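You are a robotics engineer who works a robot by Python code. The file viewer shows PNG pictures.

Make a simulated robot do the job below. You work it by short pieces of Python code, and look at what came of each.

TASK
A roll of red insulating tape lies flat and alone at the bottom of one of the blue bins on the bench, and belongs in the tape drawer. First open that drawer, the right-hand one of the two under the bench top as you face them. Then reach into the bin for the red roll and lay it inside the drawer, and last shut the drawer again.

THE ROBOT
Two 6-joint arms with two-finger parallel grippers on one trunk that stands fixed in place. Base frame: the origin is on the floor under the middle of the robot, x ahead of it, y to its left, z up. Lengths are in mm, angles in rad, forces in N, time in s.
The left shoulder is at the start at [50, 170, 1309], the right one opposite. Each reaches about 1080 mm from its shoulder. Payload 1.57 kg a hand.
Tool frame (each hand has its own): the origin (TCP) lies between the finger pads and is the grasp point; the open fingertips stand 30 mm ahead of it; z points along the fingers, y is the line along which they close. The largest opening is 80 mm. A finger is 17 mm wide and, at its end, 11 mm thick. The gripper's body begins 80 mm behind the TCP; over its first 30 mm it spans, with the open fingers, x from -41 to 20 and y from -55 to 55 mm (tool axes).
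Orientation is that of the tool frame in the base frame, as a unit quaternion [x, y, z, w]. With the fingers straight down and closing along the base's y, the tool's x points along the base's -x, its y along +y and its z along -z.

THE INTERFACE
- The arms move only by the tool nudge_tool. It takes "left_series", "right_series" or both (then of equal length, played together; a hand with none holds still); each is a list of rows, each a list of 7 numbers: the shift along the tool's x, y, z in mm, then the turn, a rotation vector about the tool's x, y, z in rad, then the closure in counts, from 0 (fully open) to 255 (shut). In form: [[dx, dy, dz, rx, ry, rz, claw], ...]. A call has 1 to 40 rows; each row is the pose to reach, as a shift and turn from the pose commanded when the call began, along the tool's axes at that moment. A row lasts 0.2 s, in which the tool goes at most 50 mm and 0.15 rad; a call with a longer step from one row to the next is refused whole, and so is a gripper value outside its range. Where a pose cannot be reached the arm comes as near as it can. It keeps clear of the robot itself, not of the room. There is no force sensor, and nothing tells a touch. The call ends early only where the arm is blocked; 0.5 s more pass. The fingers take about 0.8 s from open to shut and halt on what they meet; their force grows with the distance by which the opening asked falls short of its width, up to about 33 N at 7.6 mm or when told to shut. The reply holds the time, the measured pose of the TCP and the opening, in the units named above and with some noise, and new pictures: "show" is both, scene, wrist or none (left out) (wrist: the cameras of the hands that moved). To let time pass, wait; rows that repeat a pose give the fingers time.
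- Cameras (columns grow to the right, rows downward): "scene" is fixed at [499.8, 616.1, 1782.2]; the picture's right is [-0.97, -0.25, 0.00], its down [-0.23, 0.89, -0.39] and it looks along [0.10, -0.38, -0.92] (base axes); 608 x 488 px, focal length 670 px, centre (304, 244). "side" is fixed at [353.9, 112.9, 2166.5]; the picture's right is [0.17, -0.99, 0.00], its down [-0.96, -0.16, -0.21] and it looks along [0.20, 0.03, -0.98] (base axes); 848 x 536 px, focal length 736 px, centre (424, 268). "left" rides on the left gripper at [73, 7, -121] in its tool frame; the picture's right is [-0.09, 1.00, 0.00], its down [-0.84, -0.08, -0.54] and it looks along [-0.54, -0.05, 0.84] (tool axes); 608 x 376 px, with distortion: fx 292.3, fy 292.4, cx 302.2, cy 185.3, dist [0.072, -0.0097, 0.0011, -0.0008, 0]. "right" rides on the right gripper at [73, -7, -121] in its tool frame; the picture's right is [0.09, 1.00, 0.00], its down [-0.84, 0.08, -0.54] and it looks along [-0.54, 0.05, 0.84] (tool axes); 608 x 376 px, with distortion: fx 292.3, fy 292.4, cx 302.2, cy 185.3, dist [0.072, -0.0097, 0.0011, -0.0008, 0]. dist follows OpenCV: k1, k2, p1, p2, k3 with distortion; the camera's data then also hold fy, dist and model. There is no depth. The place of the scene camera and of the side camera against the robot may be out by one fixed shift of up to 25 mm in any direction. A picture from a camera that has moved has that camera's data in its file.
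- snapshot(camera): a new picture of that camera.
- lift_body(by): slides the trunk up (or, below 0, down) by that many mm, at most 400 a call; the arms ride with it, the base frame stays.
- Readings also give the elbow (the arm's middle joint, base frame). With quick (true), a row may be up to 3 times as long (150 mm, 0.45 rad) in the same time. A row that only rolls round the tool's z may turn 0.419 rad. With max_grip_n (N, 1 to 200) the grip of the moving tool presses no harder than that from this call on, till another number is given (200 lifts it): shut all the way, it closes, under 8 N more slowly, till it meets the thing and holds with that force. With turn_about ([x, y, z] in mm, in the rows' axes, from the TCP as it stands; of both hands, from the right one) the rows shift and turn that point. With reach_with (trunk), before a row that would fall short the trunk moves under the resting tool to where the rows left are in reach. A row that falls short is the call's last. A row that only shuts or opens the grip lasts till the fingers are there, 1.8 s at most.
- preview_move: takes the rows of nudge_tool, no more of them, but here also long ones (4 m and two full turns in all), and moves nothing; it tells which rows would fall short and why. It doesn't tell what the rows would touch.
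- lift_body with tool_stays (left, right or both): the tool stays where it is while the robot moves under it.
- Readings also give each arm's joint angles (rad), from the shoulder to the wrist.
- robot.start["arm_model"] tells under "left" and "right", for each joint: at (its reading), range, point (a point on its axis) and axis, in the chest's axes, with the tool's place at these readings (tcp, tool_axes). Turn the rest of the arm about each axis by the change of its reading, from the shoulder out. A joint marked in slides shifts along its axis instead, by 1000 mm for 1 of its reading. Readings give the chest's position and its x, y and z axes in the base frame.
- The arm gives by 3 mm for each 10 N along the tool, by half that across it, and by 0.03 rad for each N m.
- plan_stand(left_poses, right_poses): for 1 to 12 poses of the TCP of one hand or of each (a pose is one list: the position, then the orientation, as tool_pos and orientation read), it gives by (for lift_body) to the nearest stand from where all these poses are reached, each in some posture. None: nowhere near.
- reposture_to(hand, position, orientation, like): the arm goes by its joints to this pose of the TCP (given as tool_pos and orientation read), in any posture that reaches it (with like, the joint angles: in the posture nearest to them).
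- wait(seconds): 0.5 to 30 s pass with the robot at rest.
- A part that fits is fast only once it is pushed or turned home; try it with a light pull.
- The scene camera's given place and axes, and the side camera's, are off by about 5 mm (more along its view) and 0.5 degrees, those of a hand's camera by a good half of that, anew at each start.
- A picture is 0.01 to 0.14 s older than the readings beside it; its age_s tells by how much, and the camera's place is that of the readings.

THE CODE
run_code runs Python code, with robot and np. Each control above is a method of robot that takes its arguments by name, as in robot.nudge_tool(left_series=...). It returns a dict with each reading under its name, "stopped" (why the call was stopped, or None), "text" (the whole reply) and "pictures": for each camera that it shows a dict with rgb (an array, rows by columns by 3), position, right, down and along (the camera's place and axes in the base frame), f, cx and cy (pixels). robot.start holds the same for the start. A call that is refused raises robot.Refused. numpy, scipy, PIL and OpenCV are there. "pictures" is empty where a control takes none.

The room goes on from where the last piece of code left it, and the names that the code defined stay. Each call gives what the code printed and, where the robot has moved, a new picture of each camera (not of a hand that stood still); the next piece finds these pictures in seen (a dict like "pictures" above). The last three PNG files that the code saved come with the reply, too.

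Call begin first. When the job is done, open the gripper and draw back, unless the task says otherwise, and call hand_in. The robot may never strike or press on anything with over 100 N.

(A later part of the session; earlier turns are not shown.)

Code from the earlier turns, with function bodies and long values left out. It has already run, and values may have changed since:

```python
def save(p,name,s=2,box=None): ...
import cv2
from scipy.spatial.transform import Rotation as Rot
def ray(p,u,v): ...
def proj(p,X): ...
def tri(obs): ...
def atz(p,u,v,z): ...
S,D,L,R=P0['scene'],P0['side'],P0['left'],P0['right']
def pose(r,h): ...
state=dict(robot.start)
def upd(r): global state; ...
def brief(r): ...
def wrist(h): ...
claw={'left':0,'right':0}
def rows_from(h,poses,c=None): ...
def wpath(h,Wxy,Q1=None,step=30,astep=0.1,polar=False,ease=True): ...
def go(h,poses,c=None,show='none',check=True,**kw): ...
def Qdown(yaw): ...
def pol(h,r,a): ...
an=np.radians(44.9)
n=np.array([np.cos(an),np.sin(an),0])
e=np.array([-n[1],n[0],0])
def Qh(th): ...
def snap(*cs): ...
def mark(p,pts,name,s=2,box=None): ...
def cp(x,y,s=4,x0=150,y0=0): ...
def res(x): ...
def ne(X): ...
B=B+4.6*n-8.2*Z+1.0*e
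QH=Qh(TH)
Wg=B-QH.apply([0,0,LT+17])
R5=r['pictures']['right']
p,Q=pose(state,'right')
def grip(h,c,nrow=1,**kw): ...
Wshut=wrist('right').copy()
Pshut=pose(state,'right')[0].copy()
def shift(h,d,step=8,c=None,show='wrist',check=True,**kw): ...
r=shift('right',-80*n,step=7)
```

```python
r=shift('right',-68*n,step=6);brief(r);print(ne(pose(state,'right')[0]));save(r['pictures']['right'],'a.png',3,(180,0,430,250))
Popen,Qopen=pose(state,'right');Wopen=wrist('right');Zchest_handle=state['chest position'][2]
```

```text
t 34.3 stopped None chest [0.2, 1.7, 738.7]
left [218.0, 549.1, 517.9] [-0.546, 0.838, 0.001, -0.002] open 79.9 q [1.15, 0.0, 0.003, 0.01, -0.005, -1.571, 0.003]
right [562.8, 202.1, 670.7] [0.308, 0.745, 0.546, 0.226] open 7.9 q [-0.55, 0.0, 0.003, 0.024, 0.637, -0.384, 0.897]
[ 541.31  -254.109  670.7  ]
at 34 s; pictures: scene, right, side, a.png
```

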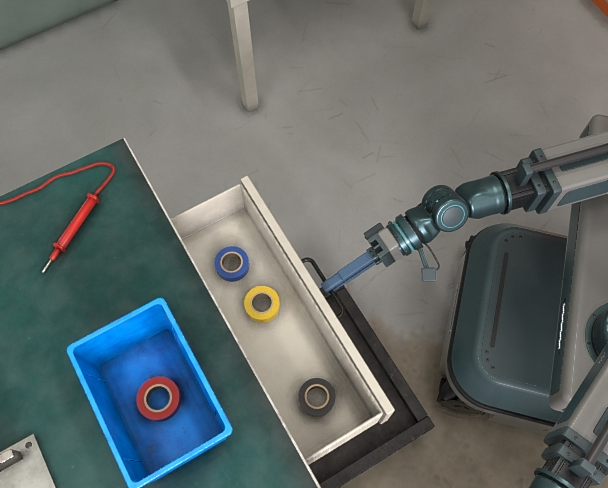

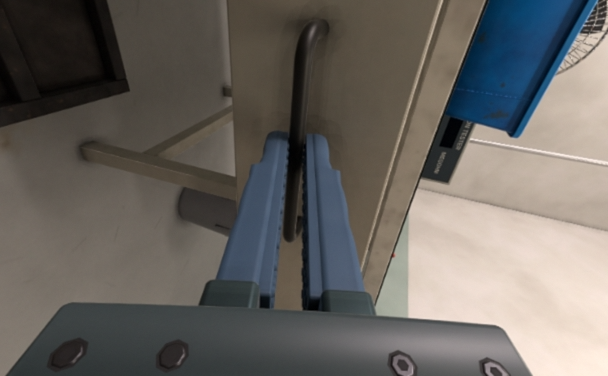

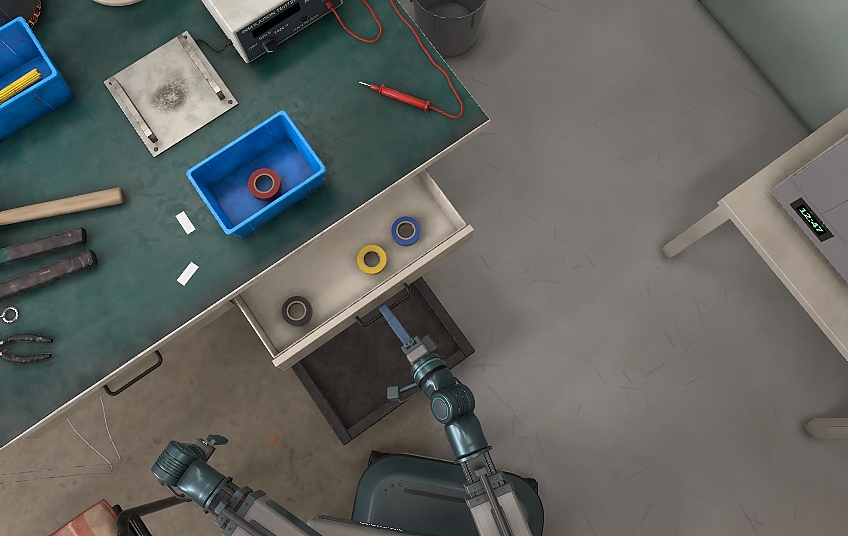

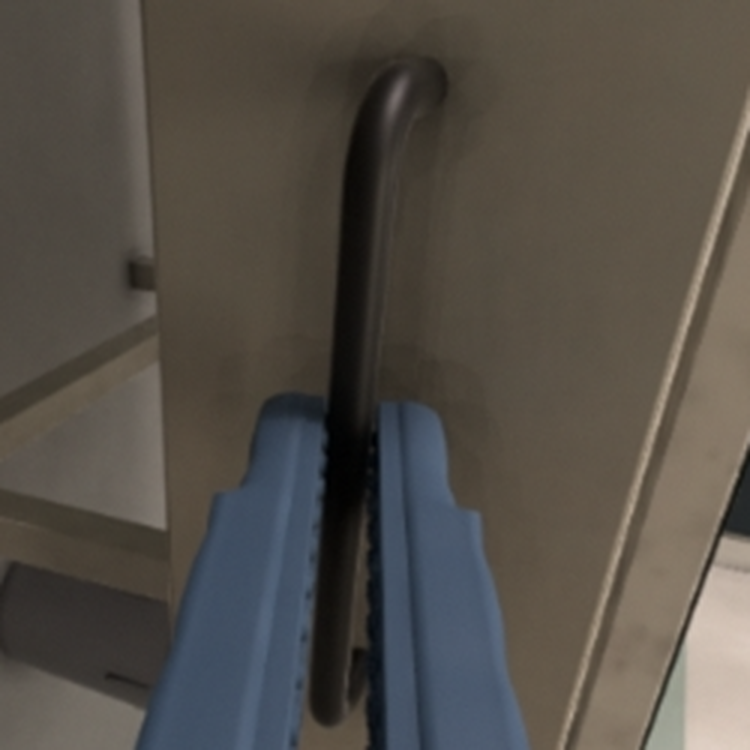

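```python
r=grip('right',166,2,show='none');brief(r)
r=shift('right',-26*n,step=6);brief(r);print(ne(pose(state,'right')[0]));save(r['pictures']['right'],'a.png',3,(180,0,430,250))
```

```text
t 35.2 stopped None chest [0.2, 1.7, 738.7]
left [217.9, 549.1, 517.8] [-0.546, 0.838, 0.001, -0.002] open 79.9 q [1.15, 0.0, 0.003, 0.01, -0.005, -1.571, 0.003]
right [561.5, 200.5, 670.3] [0.309, 0.748, 0.543, 0.224] open 27.6 q [-0.55, 0.0, 0.002, 0.024, 0.625, -0.391, 0.911]
NOT MOVED: right hand would fall short: row 4, 5 (row 4: joint 2, 3 at its end (1 is at the shoulder); short by 3.0 mm and 0.0 rad; no clear posture reaches the last pose from here; it does with the tool turned by [0.052, 0.052, 0.244] rad about the base axes; with reach_with the robot looks for a place from which the rows are in reach)
Traceback (most recent call last):
  File "code17", line 2, in <module>
    r=shift('right',-26*n,step=6);brief(r);print(ne(pose(state,'right')[0]));save(r['pictures']['right'],'a.png',3,(180,0,430,250))
                                  ~~~~~^^^
  File "code5", line 7, in brief
    print('t',r['time_s'],'stopped',r['stopped'],'chest',r['chest position'])
              ~^^^^^^^^^^
TypeError: 'NoneType' object is not subscriptable
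at 35 s; pictures: scene, right, side
```

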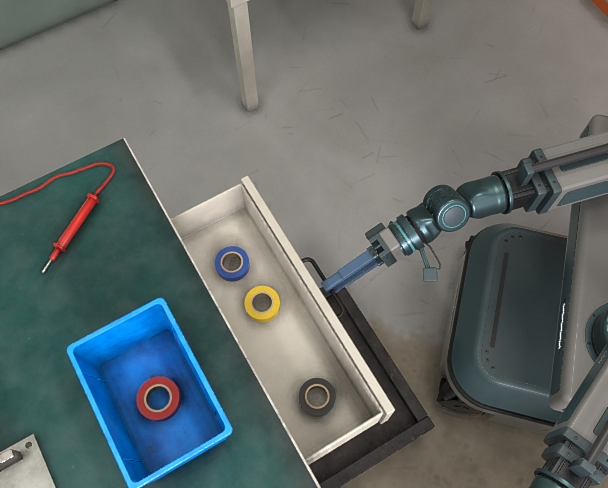

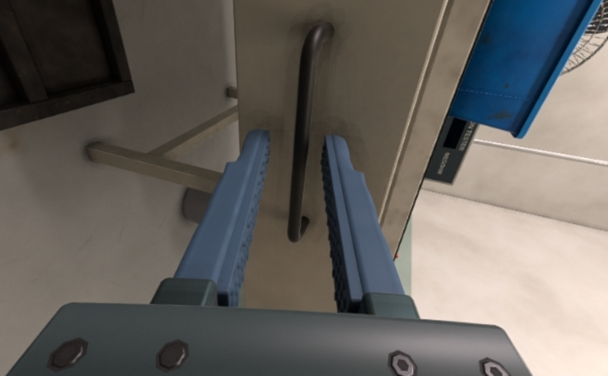

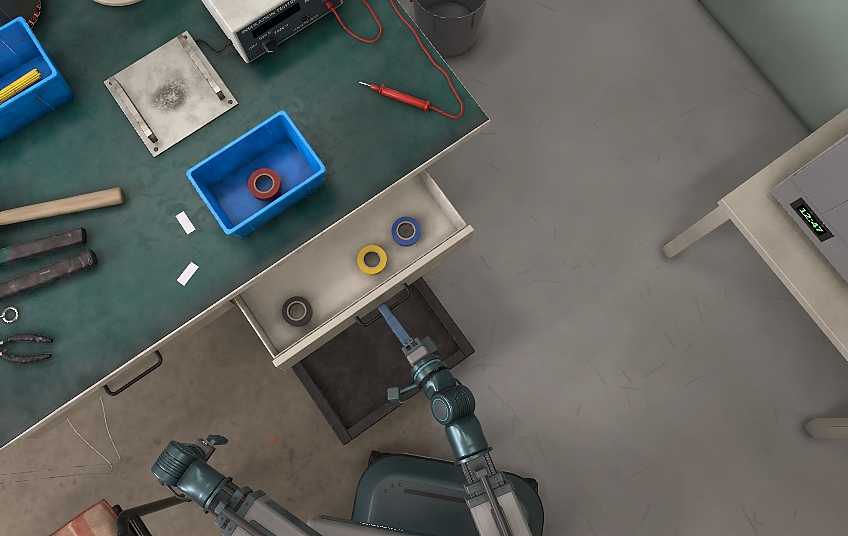

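```python
p,Q=pose(state,'right')
poses=[(p-s*36*n,Rot.from_euler('z',0.26*s)*Q) for s in np.linspace(0,1,9)[1:]]
r=go('right',poses,show='wrist')
if r: brief(r);print(ne(pose(state,'right')[0]));save(r['pictures']['right'],'a.png',2)
```

```text
t 37.2 stopped None chest [0.3, 1.7, 738.7]
left [218.1, 549.1, 517.9] [-0.546, 0.838, 0.001, -0.002] open 79.9 q [1.15, 0.0, 0.003, 0.01, -0.003, -1.571, 0.005]
right [535.5, 176.6, 669.9] [0.211, 0.782, 0.567, 0.153] open 27.6 q [-0.41, 0.0, 0.002, 0.012, 1.068, -0.696, 0.398]
[ 503.973 -252.901  669.9  ]
at 37 s; pictures: scene, right, side, a.png
```

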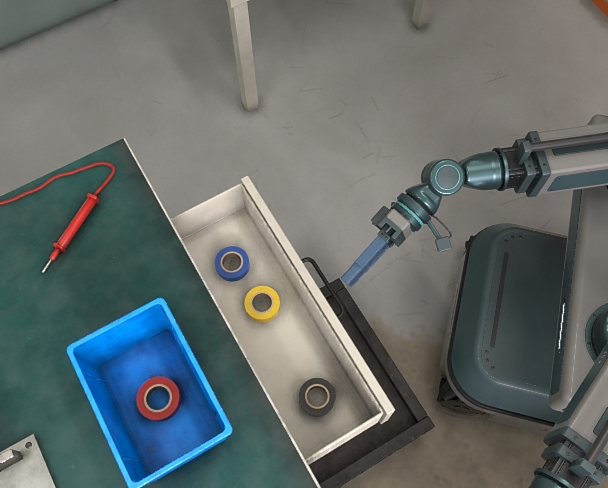

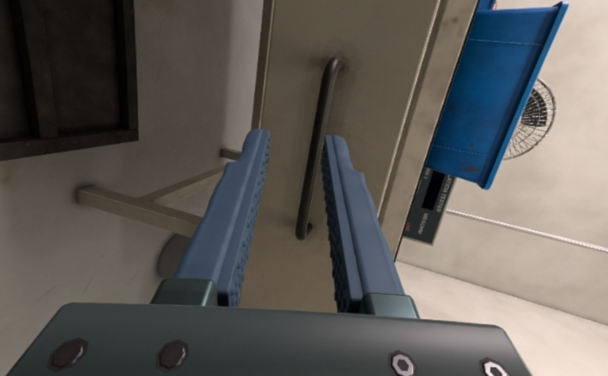

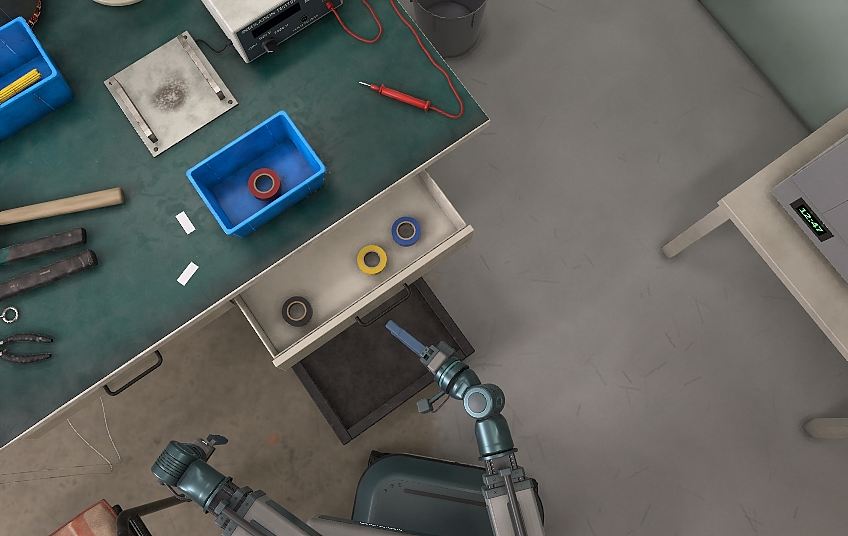

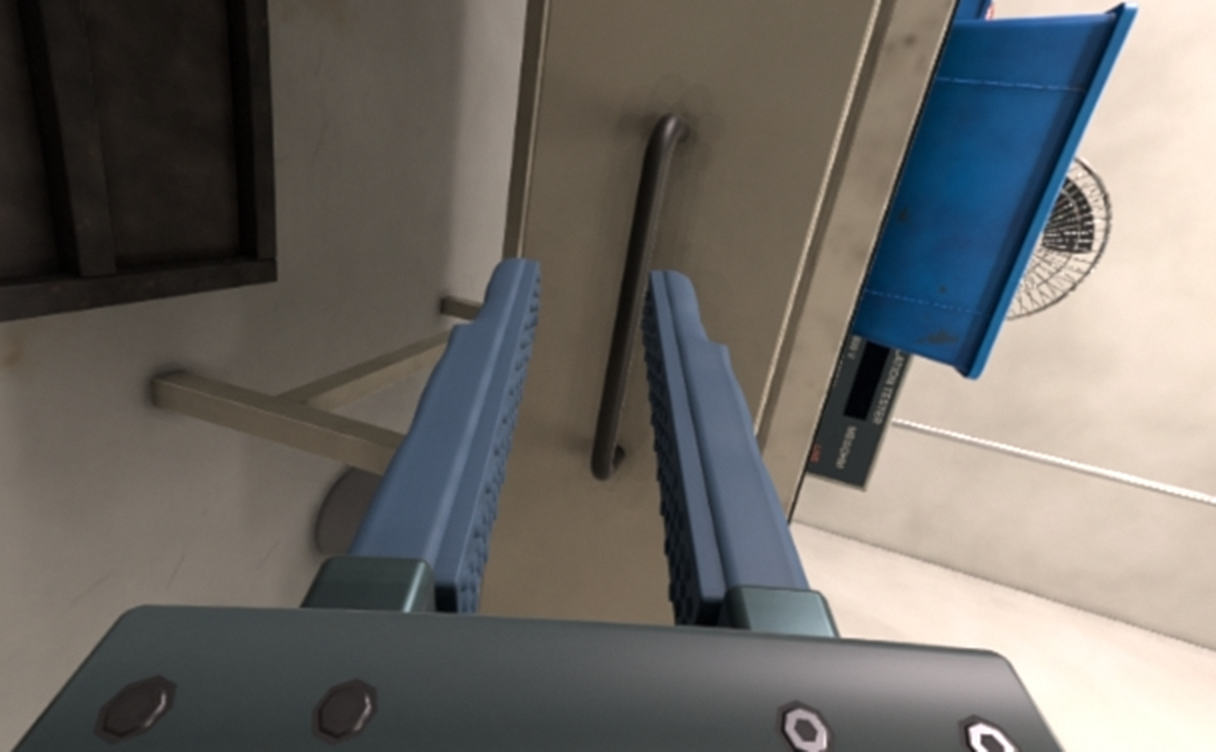

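```python
Pback,Qback=pose(state,'right');Wback=wrist('right')
r=upd(robot.lift_body(by=400));r=upd(robot.lift_body(by=90));brief(r)
r=go('right',wpath('right',pol('right',420,-0.1),Rot.from_euler('z',-0.5)*Qback,polar=True))
QL=Qdown(an)
T=np.array([768.8,488.7,788])
r=go('left',wpath('left',T-110*n,QL,polar=True),show='both');brief(r);L2=r['pictures']['left']
r=go('left',wpath('left',T,QL),show='both');brief(r);L3=r['pictures']['left']
mark(L2,[T],'a.png');mark(L3,[T],'b.png')
```

```text
t 43.7 stopped None chest [0.2, 1.2, 1228.3]
left [217.5, 547.8, 1007.6] [-0.546, 0.838, 0.001, -0.002] open 79.9 q [1.152, 0.0, 0.003, 0.01, -0.005, -1.571, 0.003]
right [535.1, 176.2, 1159.7] [0.212, 0.781, 0.567, 0.153] open 27.6 q [-0.41, 0.0, 0.003, 0.012, 1.068, -0.696, 0.398]
t 51.1 stopped None chest [2.6, 0.1, 1229.7]
left [693.1, 409.8, 1006.9] [-0.38, 0.925, -0.001, -0.002] open 79.9 q [0.36, 0.0, 0.14, 0.145, 0.002, -1.573, 0.419]
right [649.0, -104.2, 1159.4] [0.396, 0.707, 0.513, 0.285] open 27.6 q [0.103, 0.0, 0.007, 0.014, 1.079, -0.716, 0.387]
t 52.4 stopped None chest [2.3, 0.4, 1229.7]
left [765.9, 489.0, 1006.1] [-0.379, 0.925, 0.0, 0.002] open 79.9 q [0.419, 0.0, 0.188, 0.194, -0.002, -1.564, 0.36]
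right [649.0, -102.8, 1159.5] [0.396, 0.707, 0.513, 0.285] open 27.6 q [0.103, 0.0, 0.007, 0.014, 1.079, -0.716, 0.386]
at 52 s; pictures: scene, right, left, side, a.png, b.png
```

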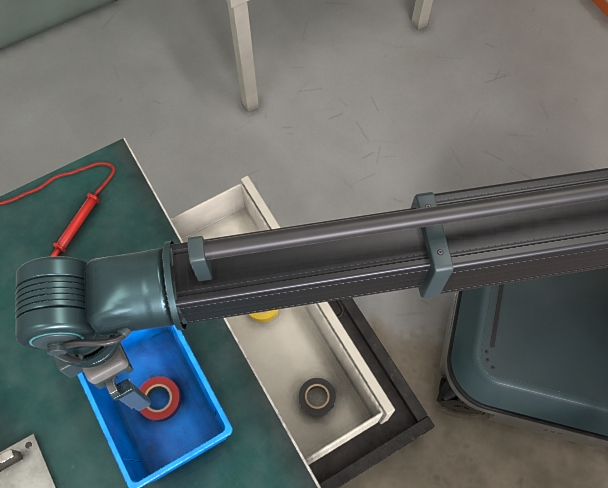

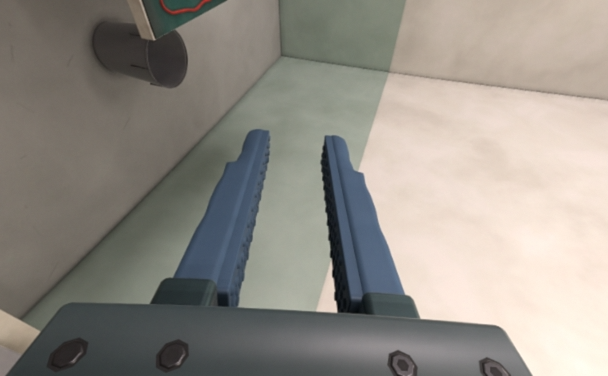

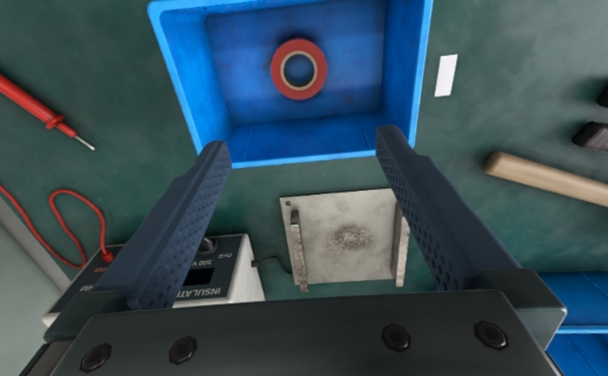

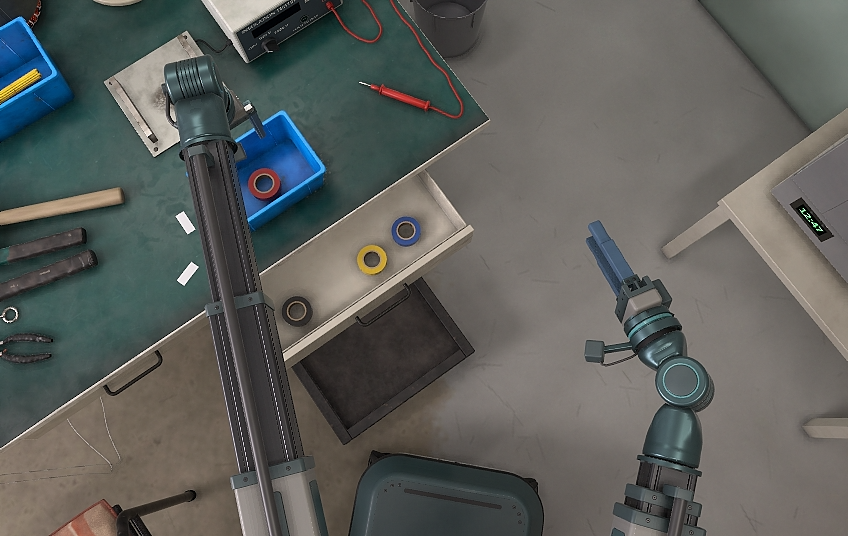

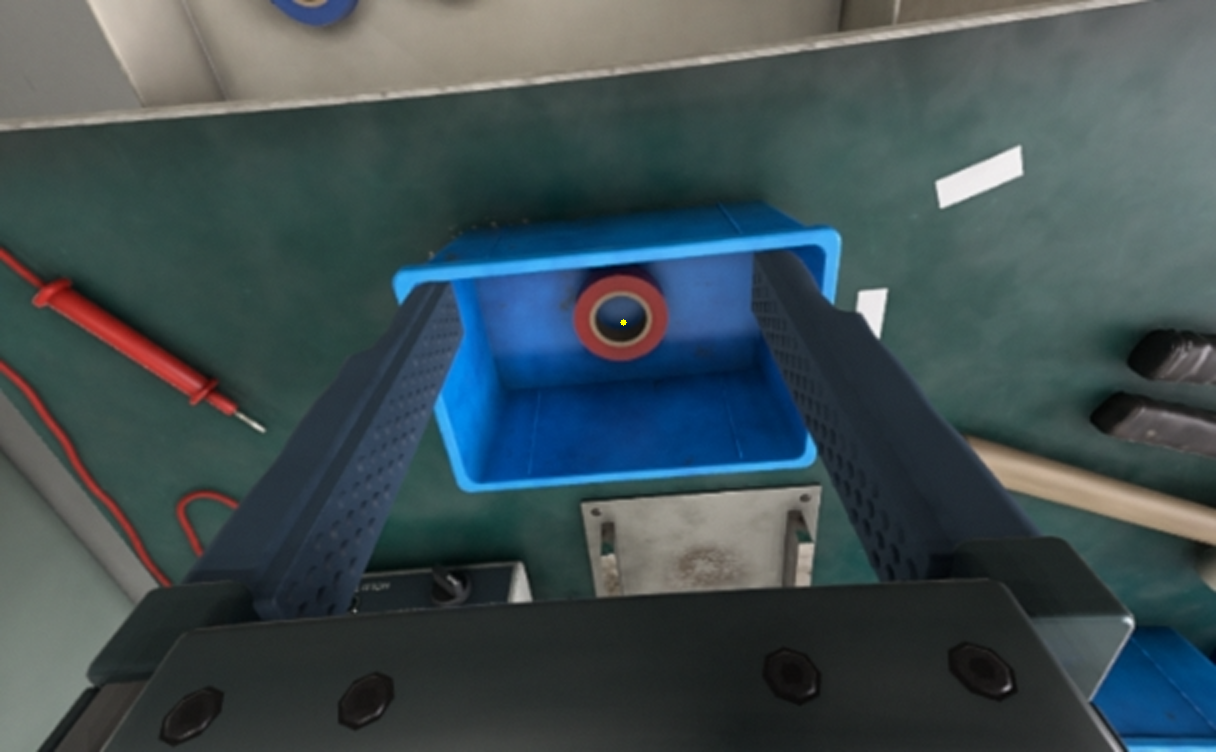

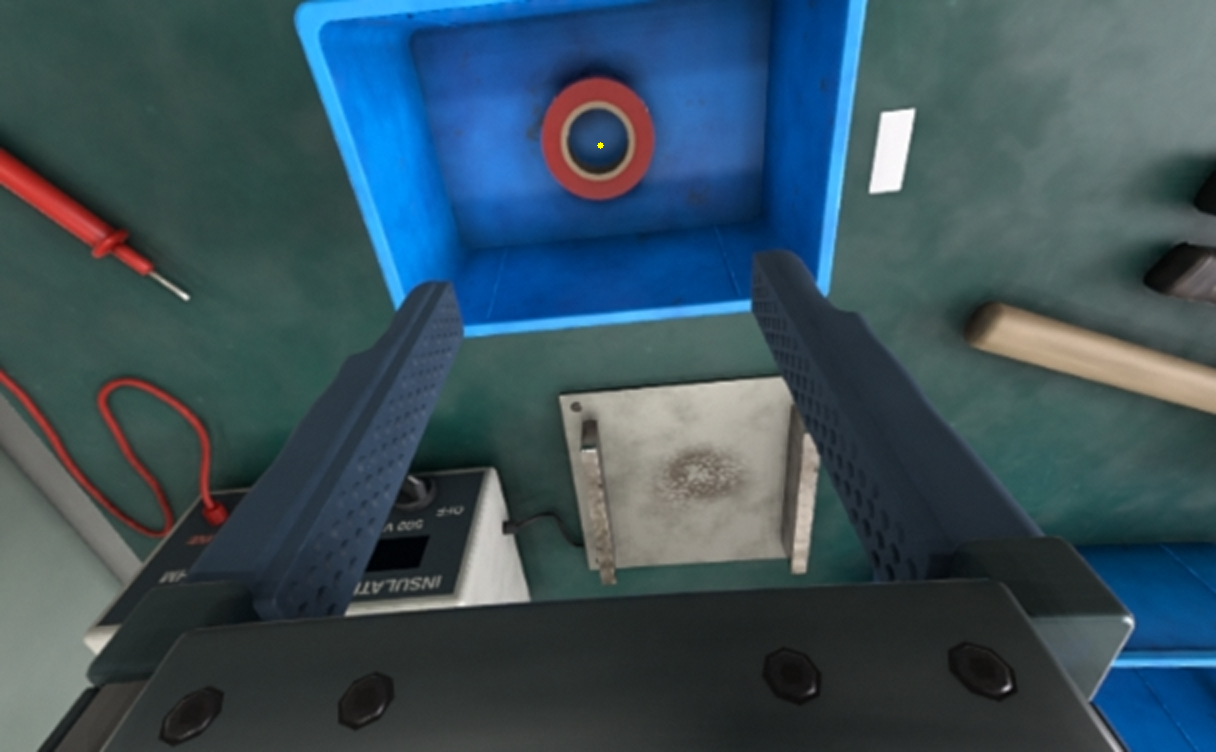

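```python
r=upd(robot.lift_body(by=-100));L4,=snap('left');brief(r)
def ring(p,X):
    im=p['rgb'].astype(float);u,v=proj(p,X)
    m=((im[...,0]>1.6*im[...,1])&(im[...,0]>1.3*im[...,2])&(im[...,0]>95)).astype(np.uint8)
    yy,xx=np.mgrid[:m.shape[0],:m.shape[1]];m[(xx-u)**2+(yy-v)**2>75**2]=0
    cs,hi=cv2.findContours(m,cv2.RETR_CCOMP,cv2.CHAIN_APPROX_NONE)
    cs=sorted(cs,key=lambda c:-cv2.contourArea(c))[:2]
    return [c[:,0,:].astype(float) for c in cs]
def circ(P):
    A=np.c_[2*P[:,0],2*P[:,1],np.ones(len(P))];s=np.linalg.lstsq(A,(P[:,:2]**2).sum(1),rcond=None)[0]
    R_=np.sqrt(s[2]+s[0]**2+s[1]**2);return np.array([s[0],s[1],R_,np.std(np.linalg.norm(P[:,:2]-s[:2],axis=1))])
for z in (780,787,794):
    print(z)
    for p in (L2,L3,L4):
        print([circ(np.array([atz(p,u,v,z) for u,v in c])) for c in ring(p,T)])
print('label',tri([(L2,437,146),(L3,457,54.5)]),tri([(L2,429,146),(L3,440.5,56)]))
print('rim near R',tri([(L2,197,136),(L3,148,3)]))
p,Q=pose(state,'left')
mark(L4,[T]+[p+Q.apply([x,s*40,30]) for s in (1,-1) for x in (8.5,-8.5)],'a.png',3,(150,0,450,250))
```

```text
t 54.1 stopped None chest [1.9, 0.2, 1127.6]
left [767.1, 489.5, 907.3] [-0.38, 0.925, 0.001, 0.003] open 79.9 q [0.419, 0.0, 0.188, 0.194, -0.002, -1.564, 0.36]
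right [648.9, -103.5, 1059.4] [0.396, 0.706, 0.513, 0.286] open 27.6 q [0.103, 0.0, 0.007, 0.014, 1.08, -0.716, 0.386]
780
[array([771.509, 488.556,  30.524,   0.507]), array([771.725, 488.804,  21.605,   0.403])]
[array([769.701, 487.477,  30.875,   0.408]), array([769.949, 487.765,  21.386,   0.305])]
[array([769.554, 487.089,  31.398,   0.281]), array([769.867, 487.388,  21.516,   0.233])]
787
[array([768.801, 486.076,  29.912,   0.497]), array([769.013, 486.319,  21.172,   0.395])]
[array([768.516, 486.588,  30.256,   0.4  ]), array([768.76 , 486.87 ,  20.958,   0.299])]
[array([767.868, 485.867,  30.518,   0.274]), array([768.172, 486.159,  20.913,   0.227])]
794
[array([766.093, 483.596,  29.3  ,   0.487]), array([766.3  , 483.833,  20.738,   0.387])]
[array([767.332, 485.699,  29.638,   0.392]), array([767.571, 485.975,  20.529,   0.293])]
[array([766.183, 484.646,  29.638,   0.266]), array([766.478, 484.929,  20.31 ,   0.22 ])]
label (array([651.328, 610.939, 773.738]), array([3.986, 3.986])) (array([660.102, 603.986, 767.289]), array([0.68, 0.68]))
rim near R (array([793.604, 358.578, 856.011]), array([0.144, 0.144]))
at 54 s; pictures: scene, right, left, side, a.png
```

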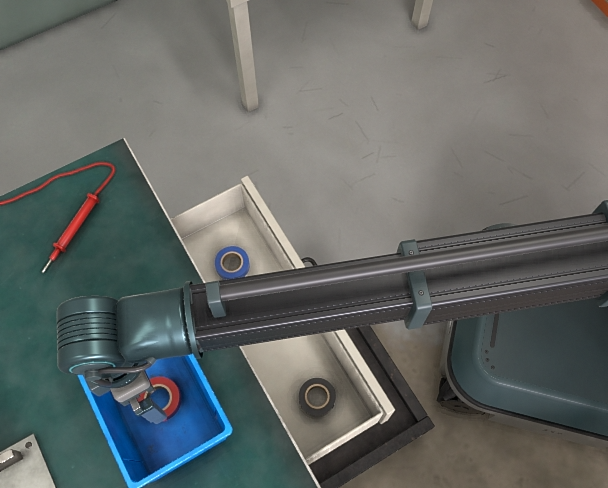

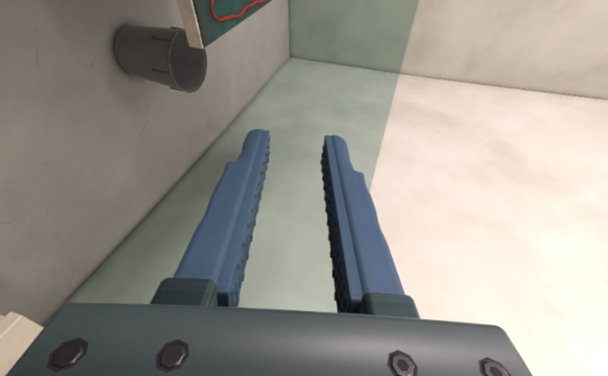

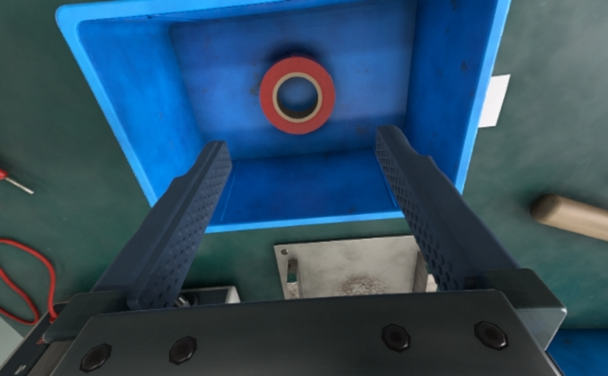

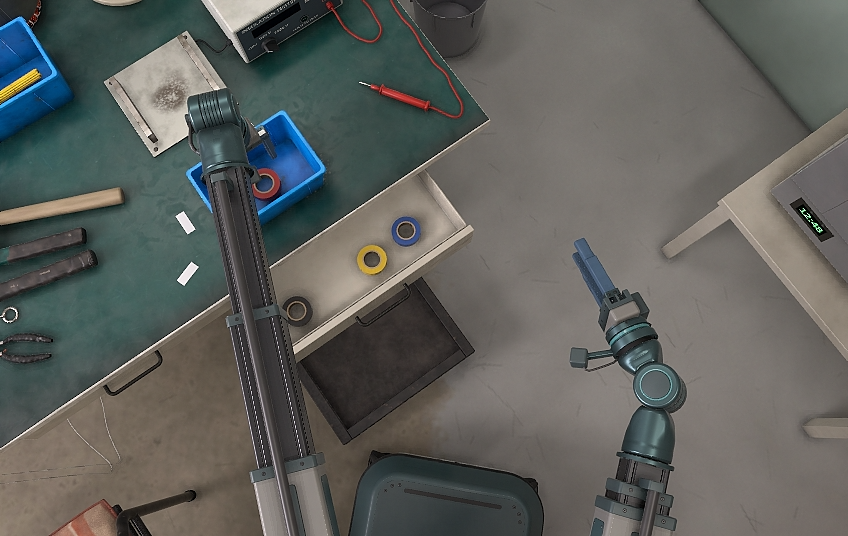

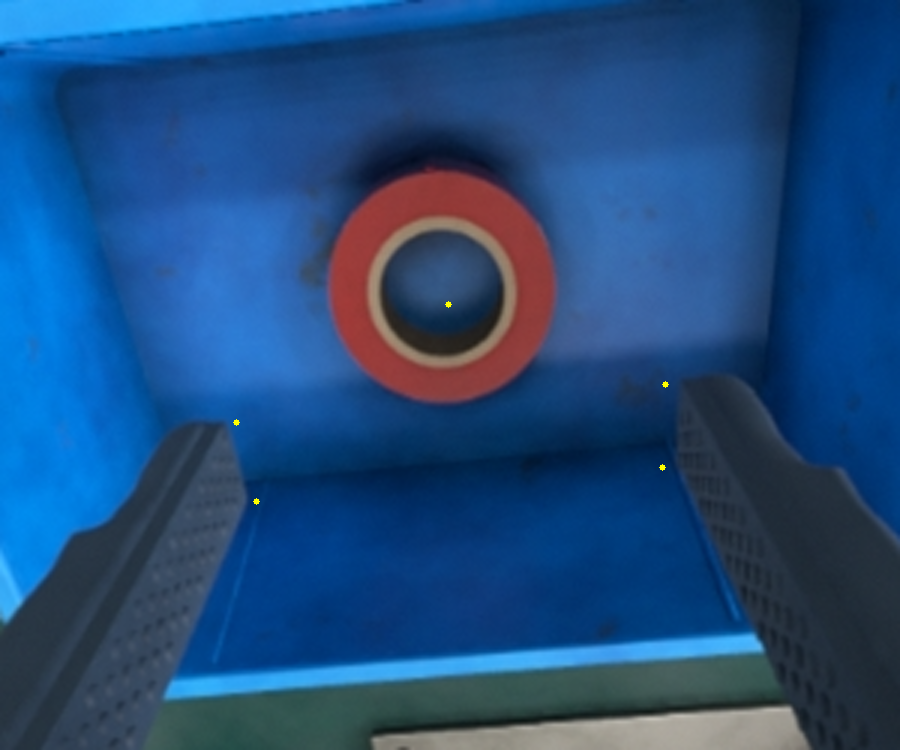

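```python
T=np.array([768.3,486.2,787])
p,Q=pose(state,'left')
r=go('left',wpath('left',T,QL));brief(r)
r=upd(robot.lift_body(by=float(827-state['left_tool_pos'][2])));brief(r);L5,=snap('left')
p,Q=pose(state,'left');print('roll in tool',Q.inv().apply(T-p))
for z in (783,787,791): print(z,[circ(np.array([atz(L5,u,v,z) for u,v in c])) for c in ring(L5,T)])
mark(L5,[T]+[p+Q.apply([x,s*40,30]) for s in (1,-1) for x in (8.5,-8.5)],'a.png',3,(150,0,450,250))
```

```text
t 54.9 stopped None chest [2.0, 0.2, 1127.6]
left [767.6, 487.3, 907.0] [-0.383, 0.924, 0.002, 0.002] open 79.9 q [0.415, 0.0, 0.188, 0.194, -0.003, -1.564, 0.374]
right [649.1, -103.5, 1059.2] [0.395, 0.707, 0.512, 0.286] open 27.6 q [0.103, 0.0, 0.007, 0.014, 1.08, -0.716, 0.386]
t 56.4 stopped None chest [1.8, 1.8, 1047.9]
left [768.3, 486.7, 827.7] [-0.383, 0.924, 0.001, 0.003] open 79.9 q [0.415, 0.0, 0.188, 0.194, -0.003, -1.564, 0.372]
right [648.0, -103.1, 980.7] [0.396, 0.706, 0.513, 0.286] open 27.6 q [0.103, 0.0, 0.007, 0.014, 1.082, -0.716, 0.384]
roll in tool [ 0.61  -0.335 40.697]
783 [array([769.681, 487.232,  31.226,   0.218]), array([769.877, 487.458,  21.273,   0.169])]
787 [array([768.263, 486.095,  30.474,   0.212]), array([768.455, 486.315,  20.761,   0.165])]
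791 [array([766.846, 484.958,  29.723,   0.207]), array([767.034, 485.173,  20.249,   0.161])]
at 56 s; pictures: scene, right, left, side, a.png
```

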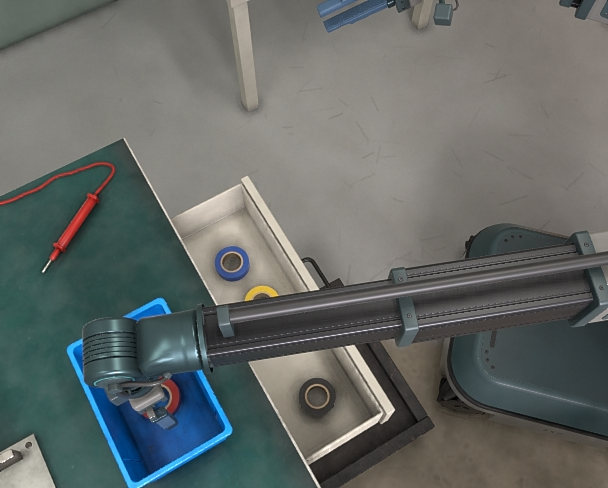

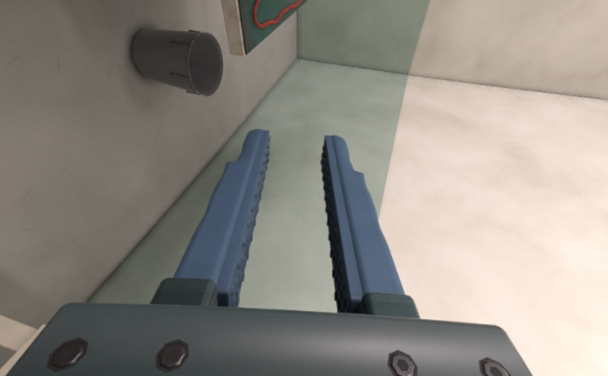

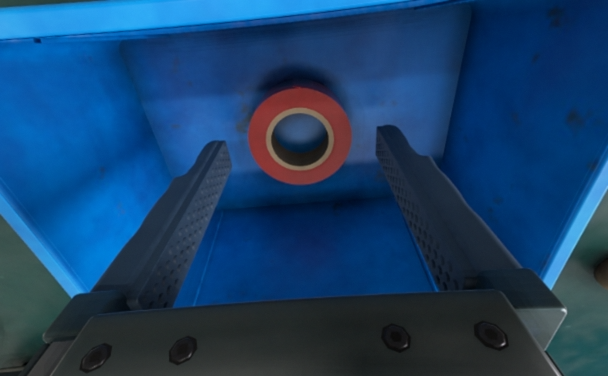

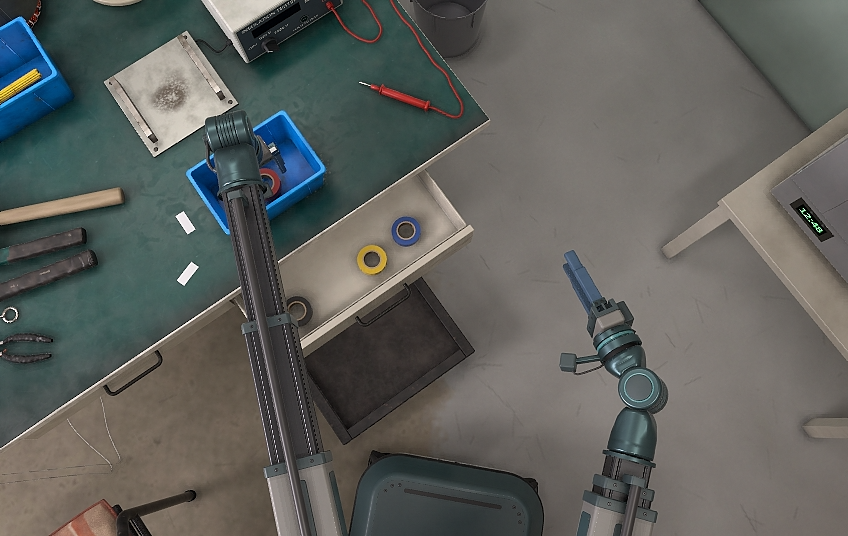

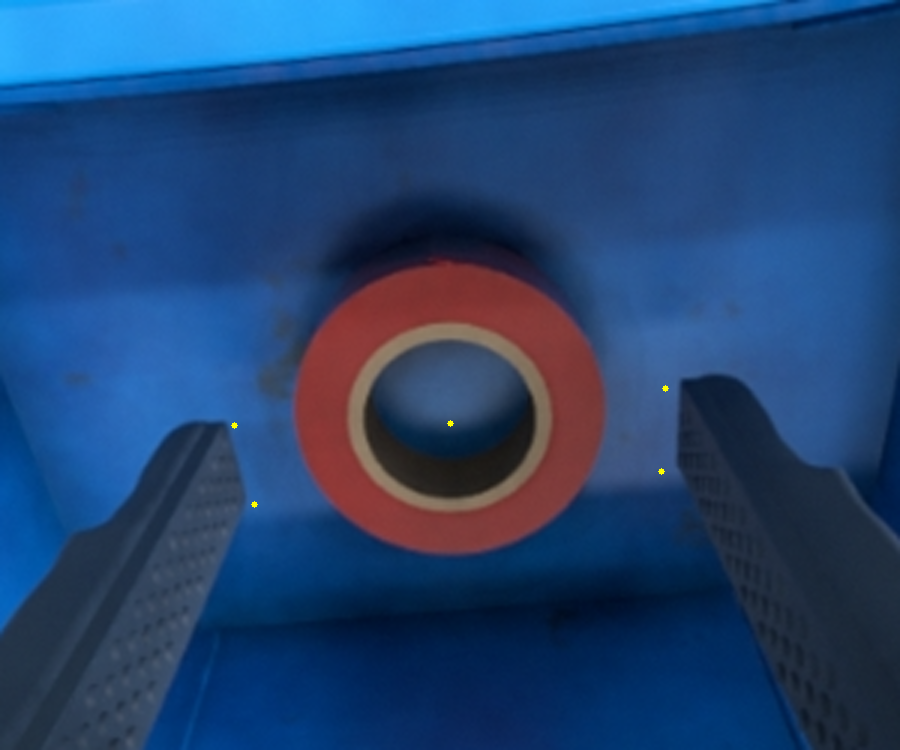

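```python
a=atz(L5,*cp(452,496,3,150,0),787)
for z in (764,768,772): print(z,atz(L5,*cp(452,457,3,150,0),z)-a)
r=upd(robot.lift_body(by=float(803.5-state['left_tool_pos'][2])));brief(r);L6,=snap('left')
save(L6,'a.png',3,(150,0,450,250))
r=grip('left',255,2,max_grip_n=15,show='wrist');brief(r);L7=r['pictures']['left'];save(L7,'b.png',3,(150,0,450,250))
Pgrasp=pose(state,'left')[0]
```

```text
764 [  1.9     1.443 -23.   ]
768 [  0.345   0.178 -19.   ]
772 [ -1.209  -1.087 -15.   ]
t 57.3 stopped None chest [0.9, -0.7, 1024.8]
left [767.2, 485.0, 803.7] [-0.383, 0.924, 0.001, 0.003] open 79.9 q [0.414, 0.0, 0.188, 0.194, -0.003, -1.564, 0.374]
right [649.6, -103.8, 955.3] [0.396, 0.706, 0.513, 0.286] open 27.6 q [0.103, 0.0, 0.007, 0.014, 1.082, -0.714, 0.386]
t 59.1 stopped None chest [0.9, -0.7, 1024.8]
left [767.6, 485.3, 803.7] [-0.383, 0.924, -0.003, 0.0] open 61.0 q [0.417, 0.0, 0.188, 0.194, 0.005, -1.571, 0.37]
right [649.7, -103.7, 954.9] [0.396, 0.707, 0.513, 0.285] open 27.6 q [0.101, 0.0, 0.007, 0.014, 1.079, -0.714, 0.387]
at 59 s; pictures: scene, right, left, side, a.png, b.png
```

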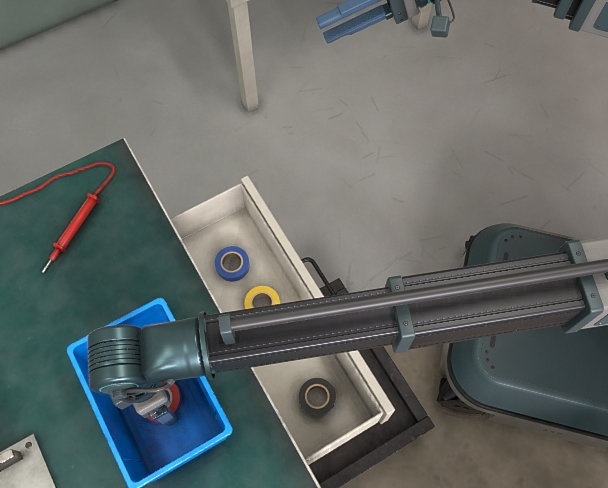

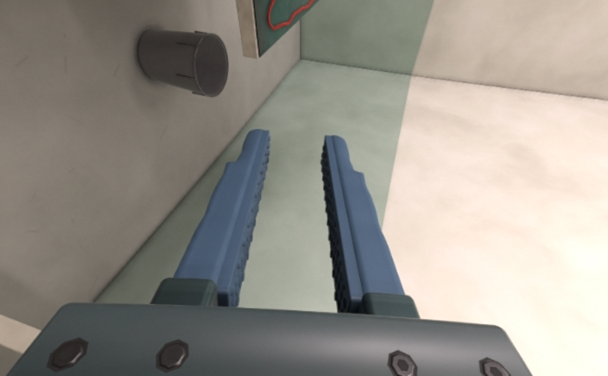

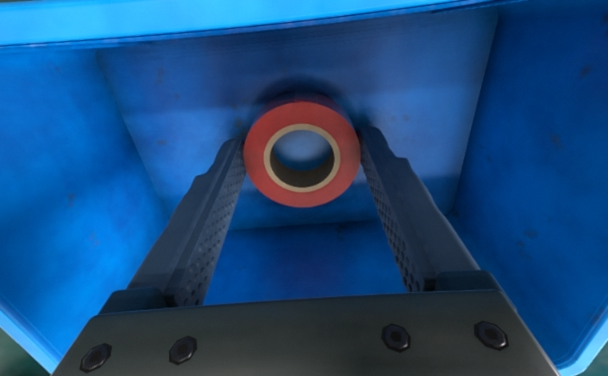

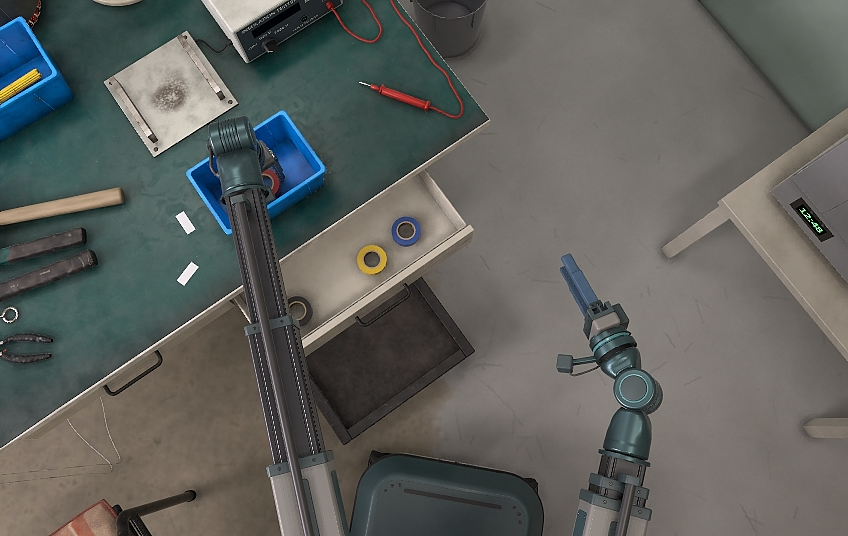

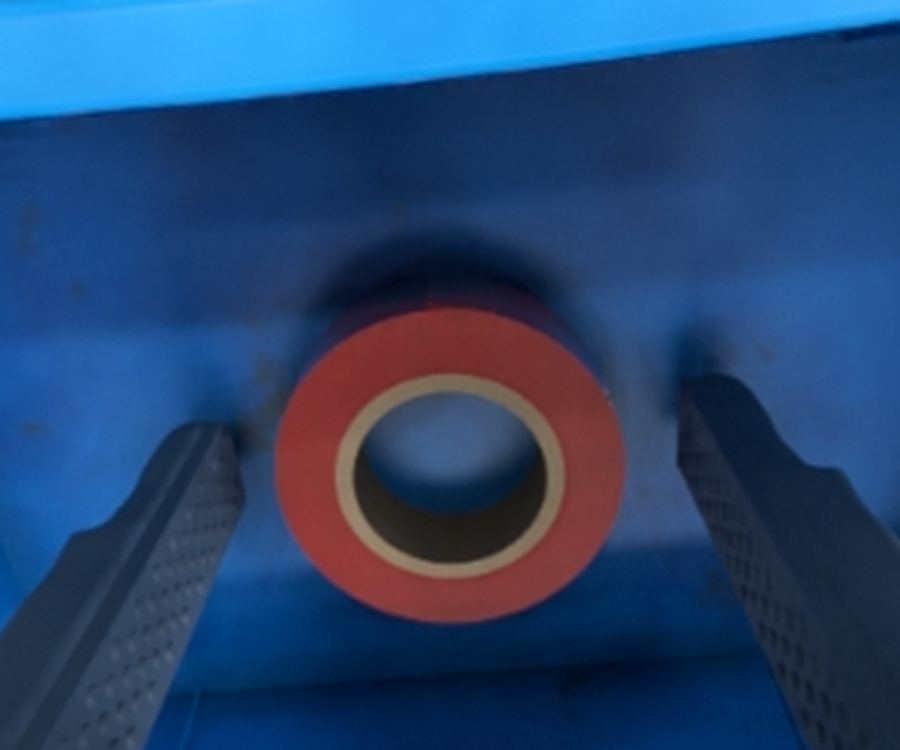

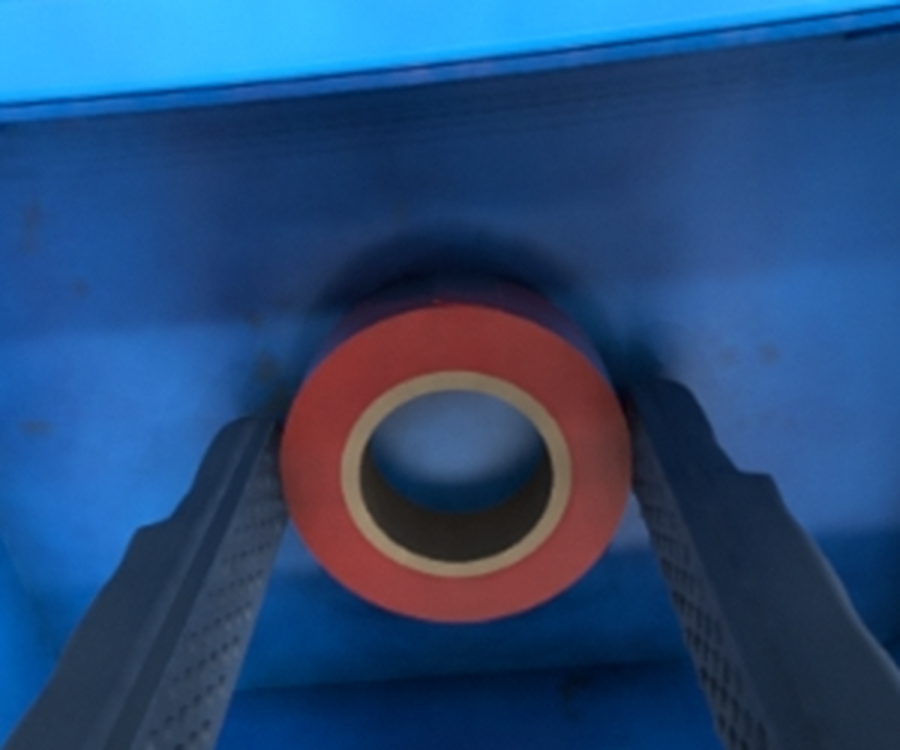

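```python
r=upd(robot.lift_body(by=20));brief(r)
r=upd(robot.lift_body(by=120));brief(r);L8,=snap('left');save(L8,'a.png',3,(150,0,450,250))
S2,D3=snap('scene','side')
for nm,a,b in [('blue',(232,262),(405.5,230)),('yellow',(261.5,302),(372,259)),('black',(316.5,397),(297,311))]:
    X,er=tri([(S2,*a),(D3,*b)]);print(nm,X,ne(X),er)
X,er=tri([(S,158,398),(D,264,183)]);print('red fixed',ne(X),'true',ne(T))
```

```text
t 60.0 stopped None chest [0.0, 0.2, 1045.6]
left [768.4, 487.6, 822.8] [-0.383, 0.924, -0.003, 0.0] open 61.0 q [0.417, 0.0, 0.188, 0.195, 0.005, -1.571, 0.37]
right [650.5, -103.2, 975.1] [0.397, 0.706, 0.512, 0.285] open 27.6 q [0.103, 0.0, 0.007, 0.016, 1.079, -0.716, 0.387]
t 61.7 stopped None chest [1.9, 0.9, 1165.0]
left [768.3, 487.4, 945.1] [-0.383, 0.924, -0.003, 0.0] open 61.0 q [0.417, 0.0, 0.188, 0.194, 0.005, -1.571, 0.37]
right [649.1, -103.9, 1096.8] [0.397, 0.706, 0.512, 0.285] open 27.6 q [0.101, 0.0, 0.007, 0.016, 1.075, -0.716, 0.391]
blue [738.826 218.91  665.61 ] [ 677.862 -366.454  665.61 ] [3.041 3.041]
yellow [666.621 277.338 663.244] [ 667.959 -274.099  663.244] [2.351 2.351]
black [533.499 411.5   655.373] [668.365 -85.1   655.373] [2.455 2.455]
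red fixed [ 883.356 -178.617  799.526] true [ 887.412 -197.926  787.   ]
at 62 s; pictures: scene, right, left, side, a.png
```

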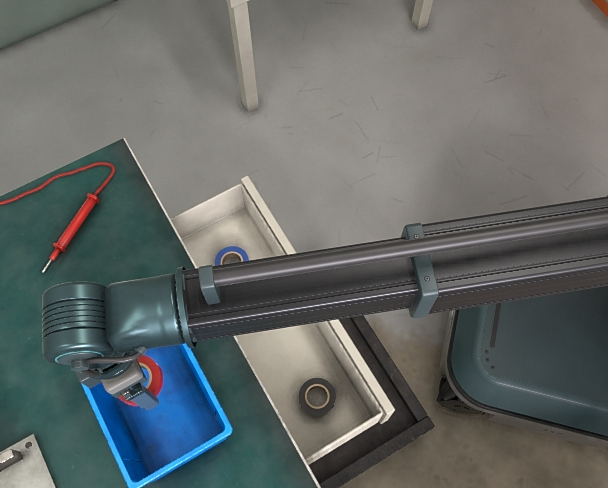

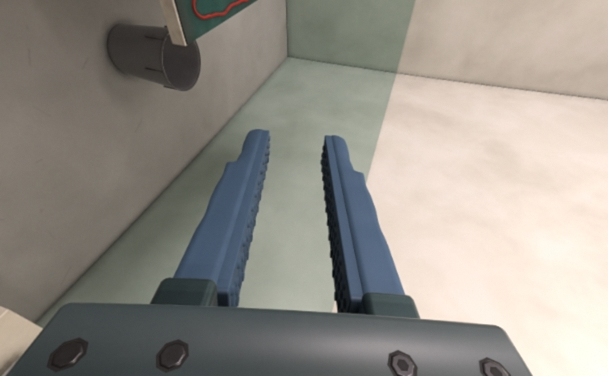

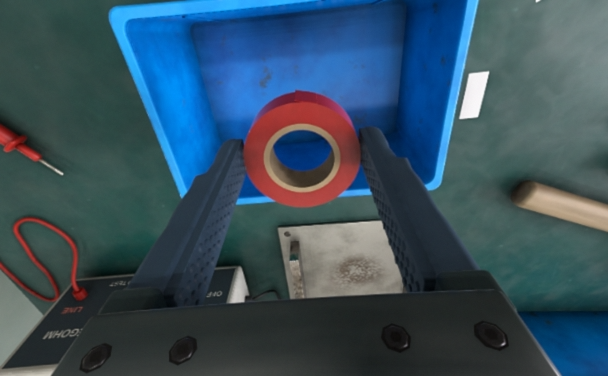

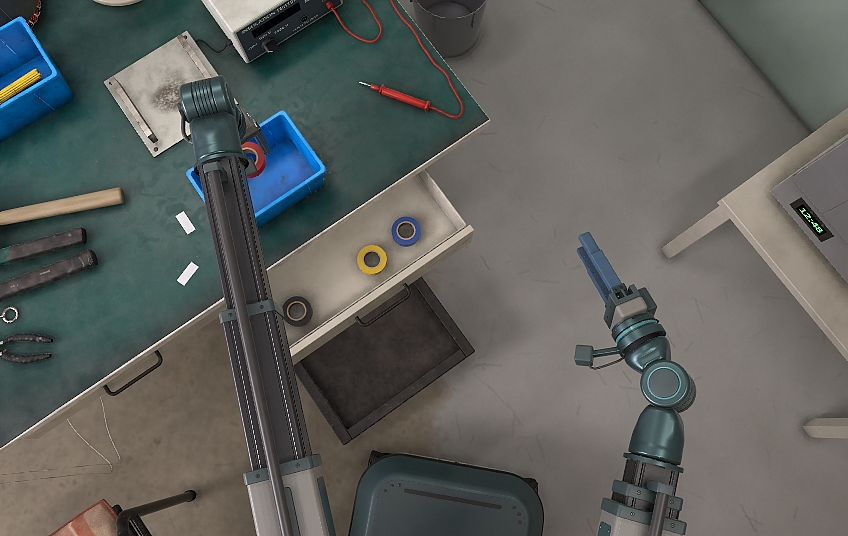

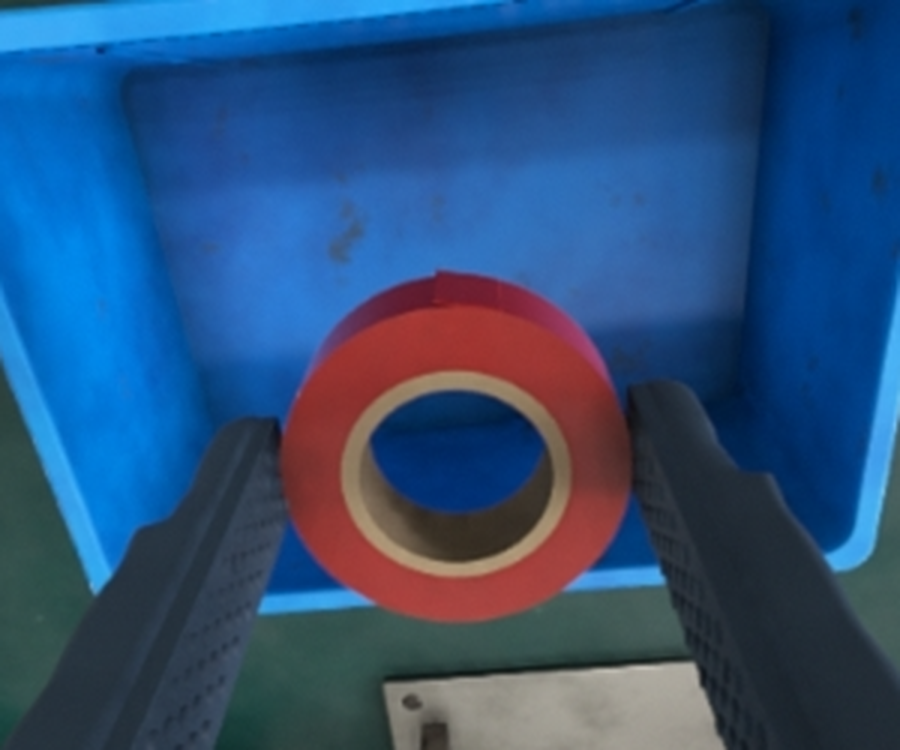

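```python
G=670*n-198*e
r=go('left',wpath('left',G+50*n,QL,step=20),show='wrist');L9=r['pictures']['left']
r=go('left',wpath('left',G,QL,step=20),show='wrist');brief(r);L10=r['pictures']['left']
r=upd(robot.lift_body(by=-150));L11,=snap('left');brief(r)
save(L9,'a.png');save(L10,'b.png');save(L11,'c.png')
```

```text
t 64.8 stopped None chest [1.0, 0.3, 1163.1]
left [612.4, 331.4, 943.7] [-0.38, 0.925, 0.002, 0.0] open 61.0 q [0.279, 0.0, 0.089, 0.094, -0.005, -1.571, 0.499]
right [648.5, -102.8, 1094.6] [0.397, 0.706, 0.512, 0.285] open 27.6 q [0.101, 0.0, 0.007, 0.016, 1.075, -0.716, 0.389]
t 67.0 stopped None chest [0.9, 0.4, 1013.4]
left [613.5, 332.4, 793.7] [-0.38, 0.925, 0.001, -0.001] open 61.0 q [0.279, 0.0, 0.091, 0.096, -0.003, -1.571, 0.499]
right [648.7, -102.4, 946.3] [0.397, 0.705, 0.513, 0.287] open 27.6 q [0.101, 0.0, 0.007, 0.014, 1.08, -0.714, 0.387]
at 67 s; pictures: scene, right, left, side, a.png, b.png, c.png
```

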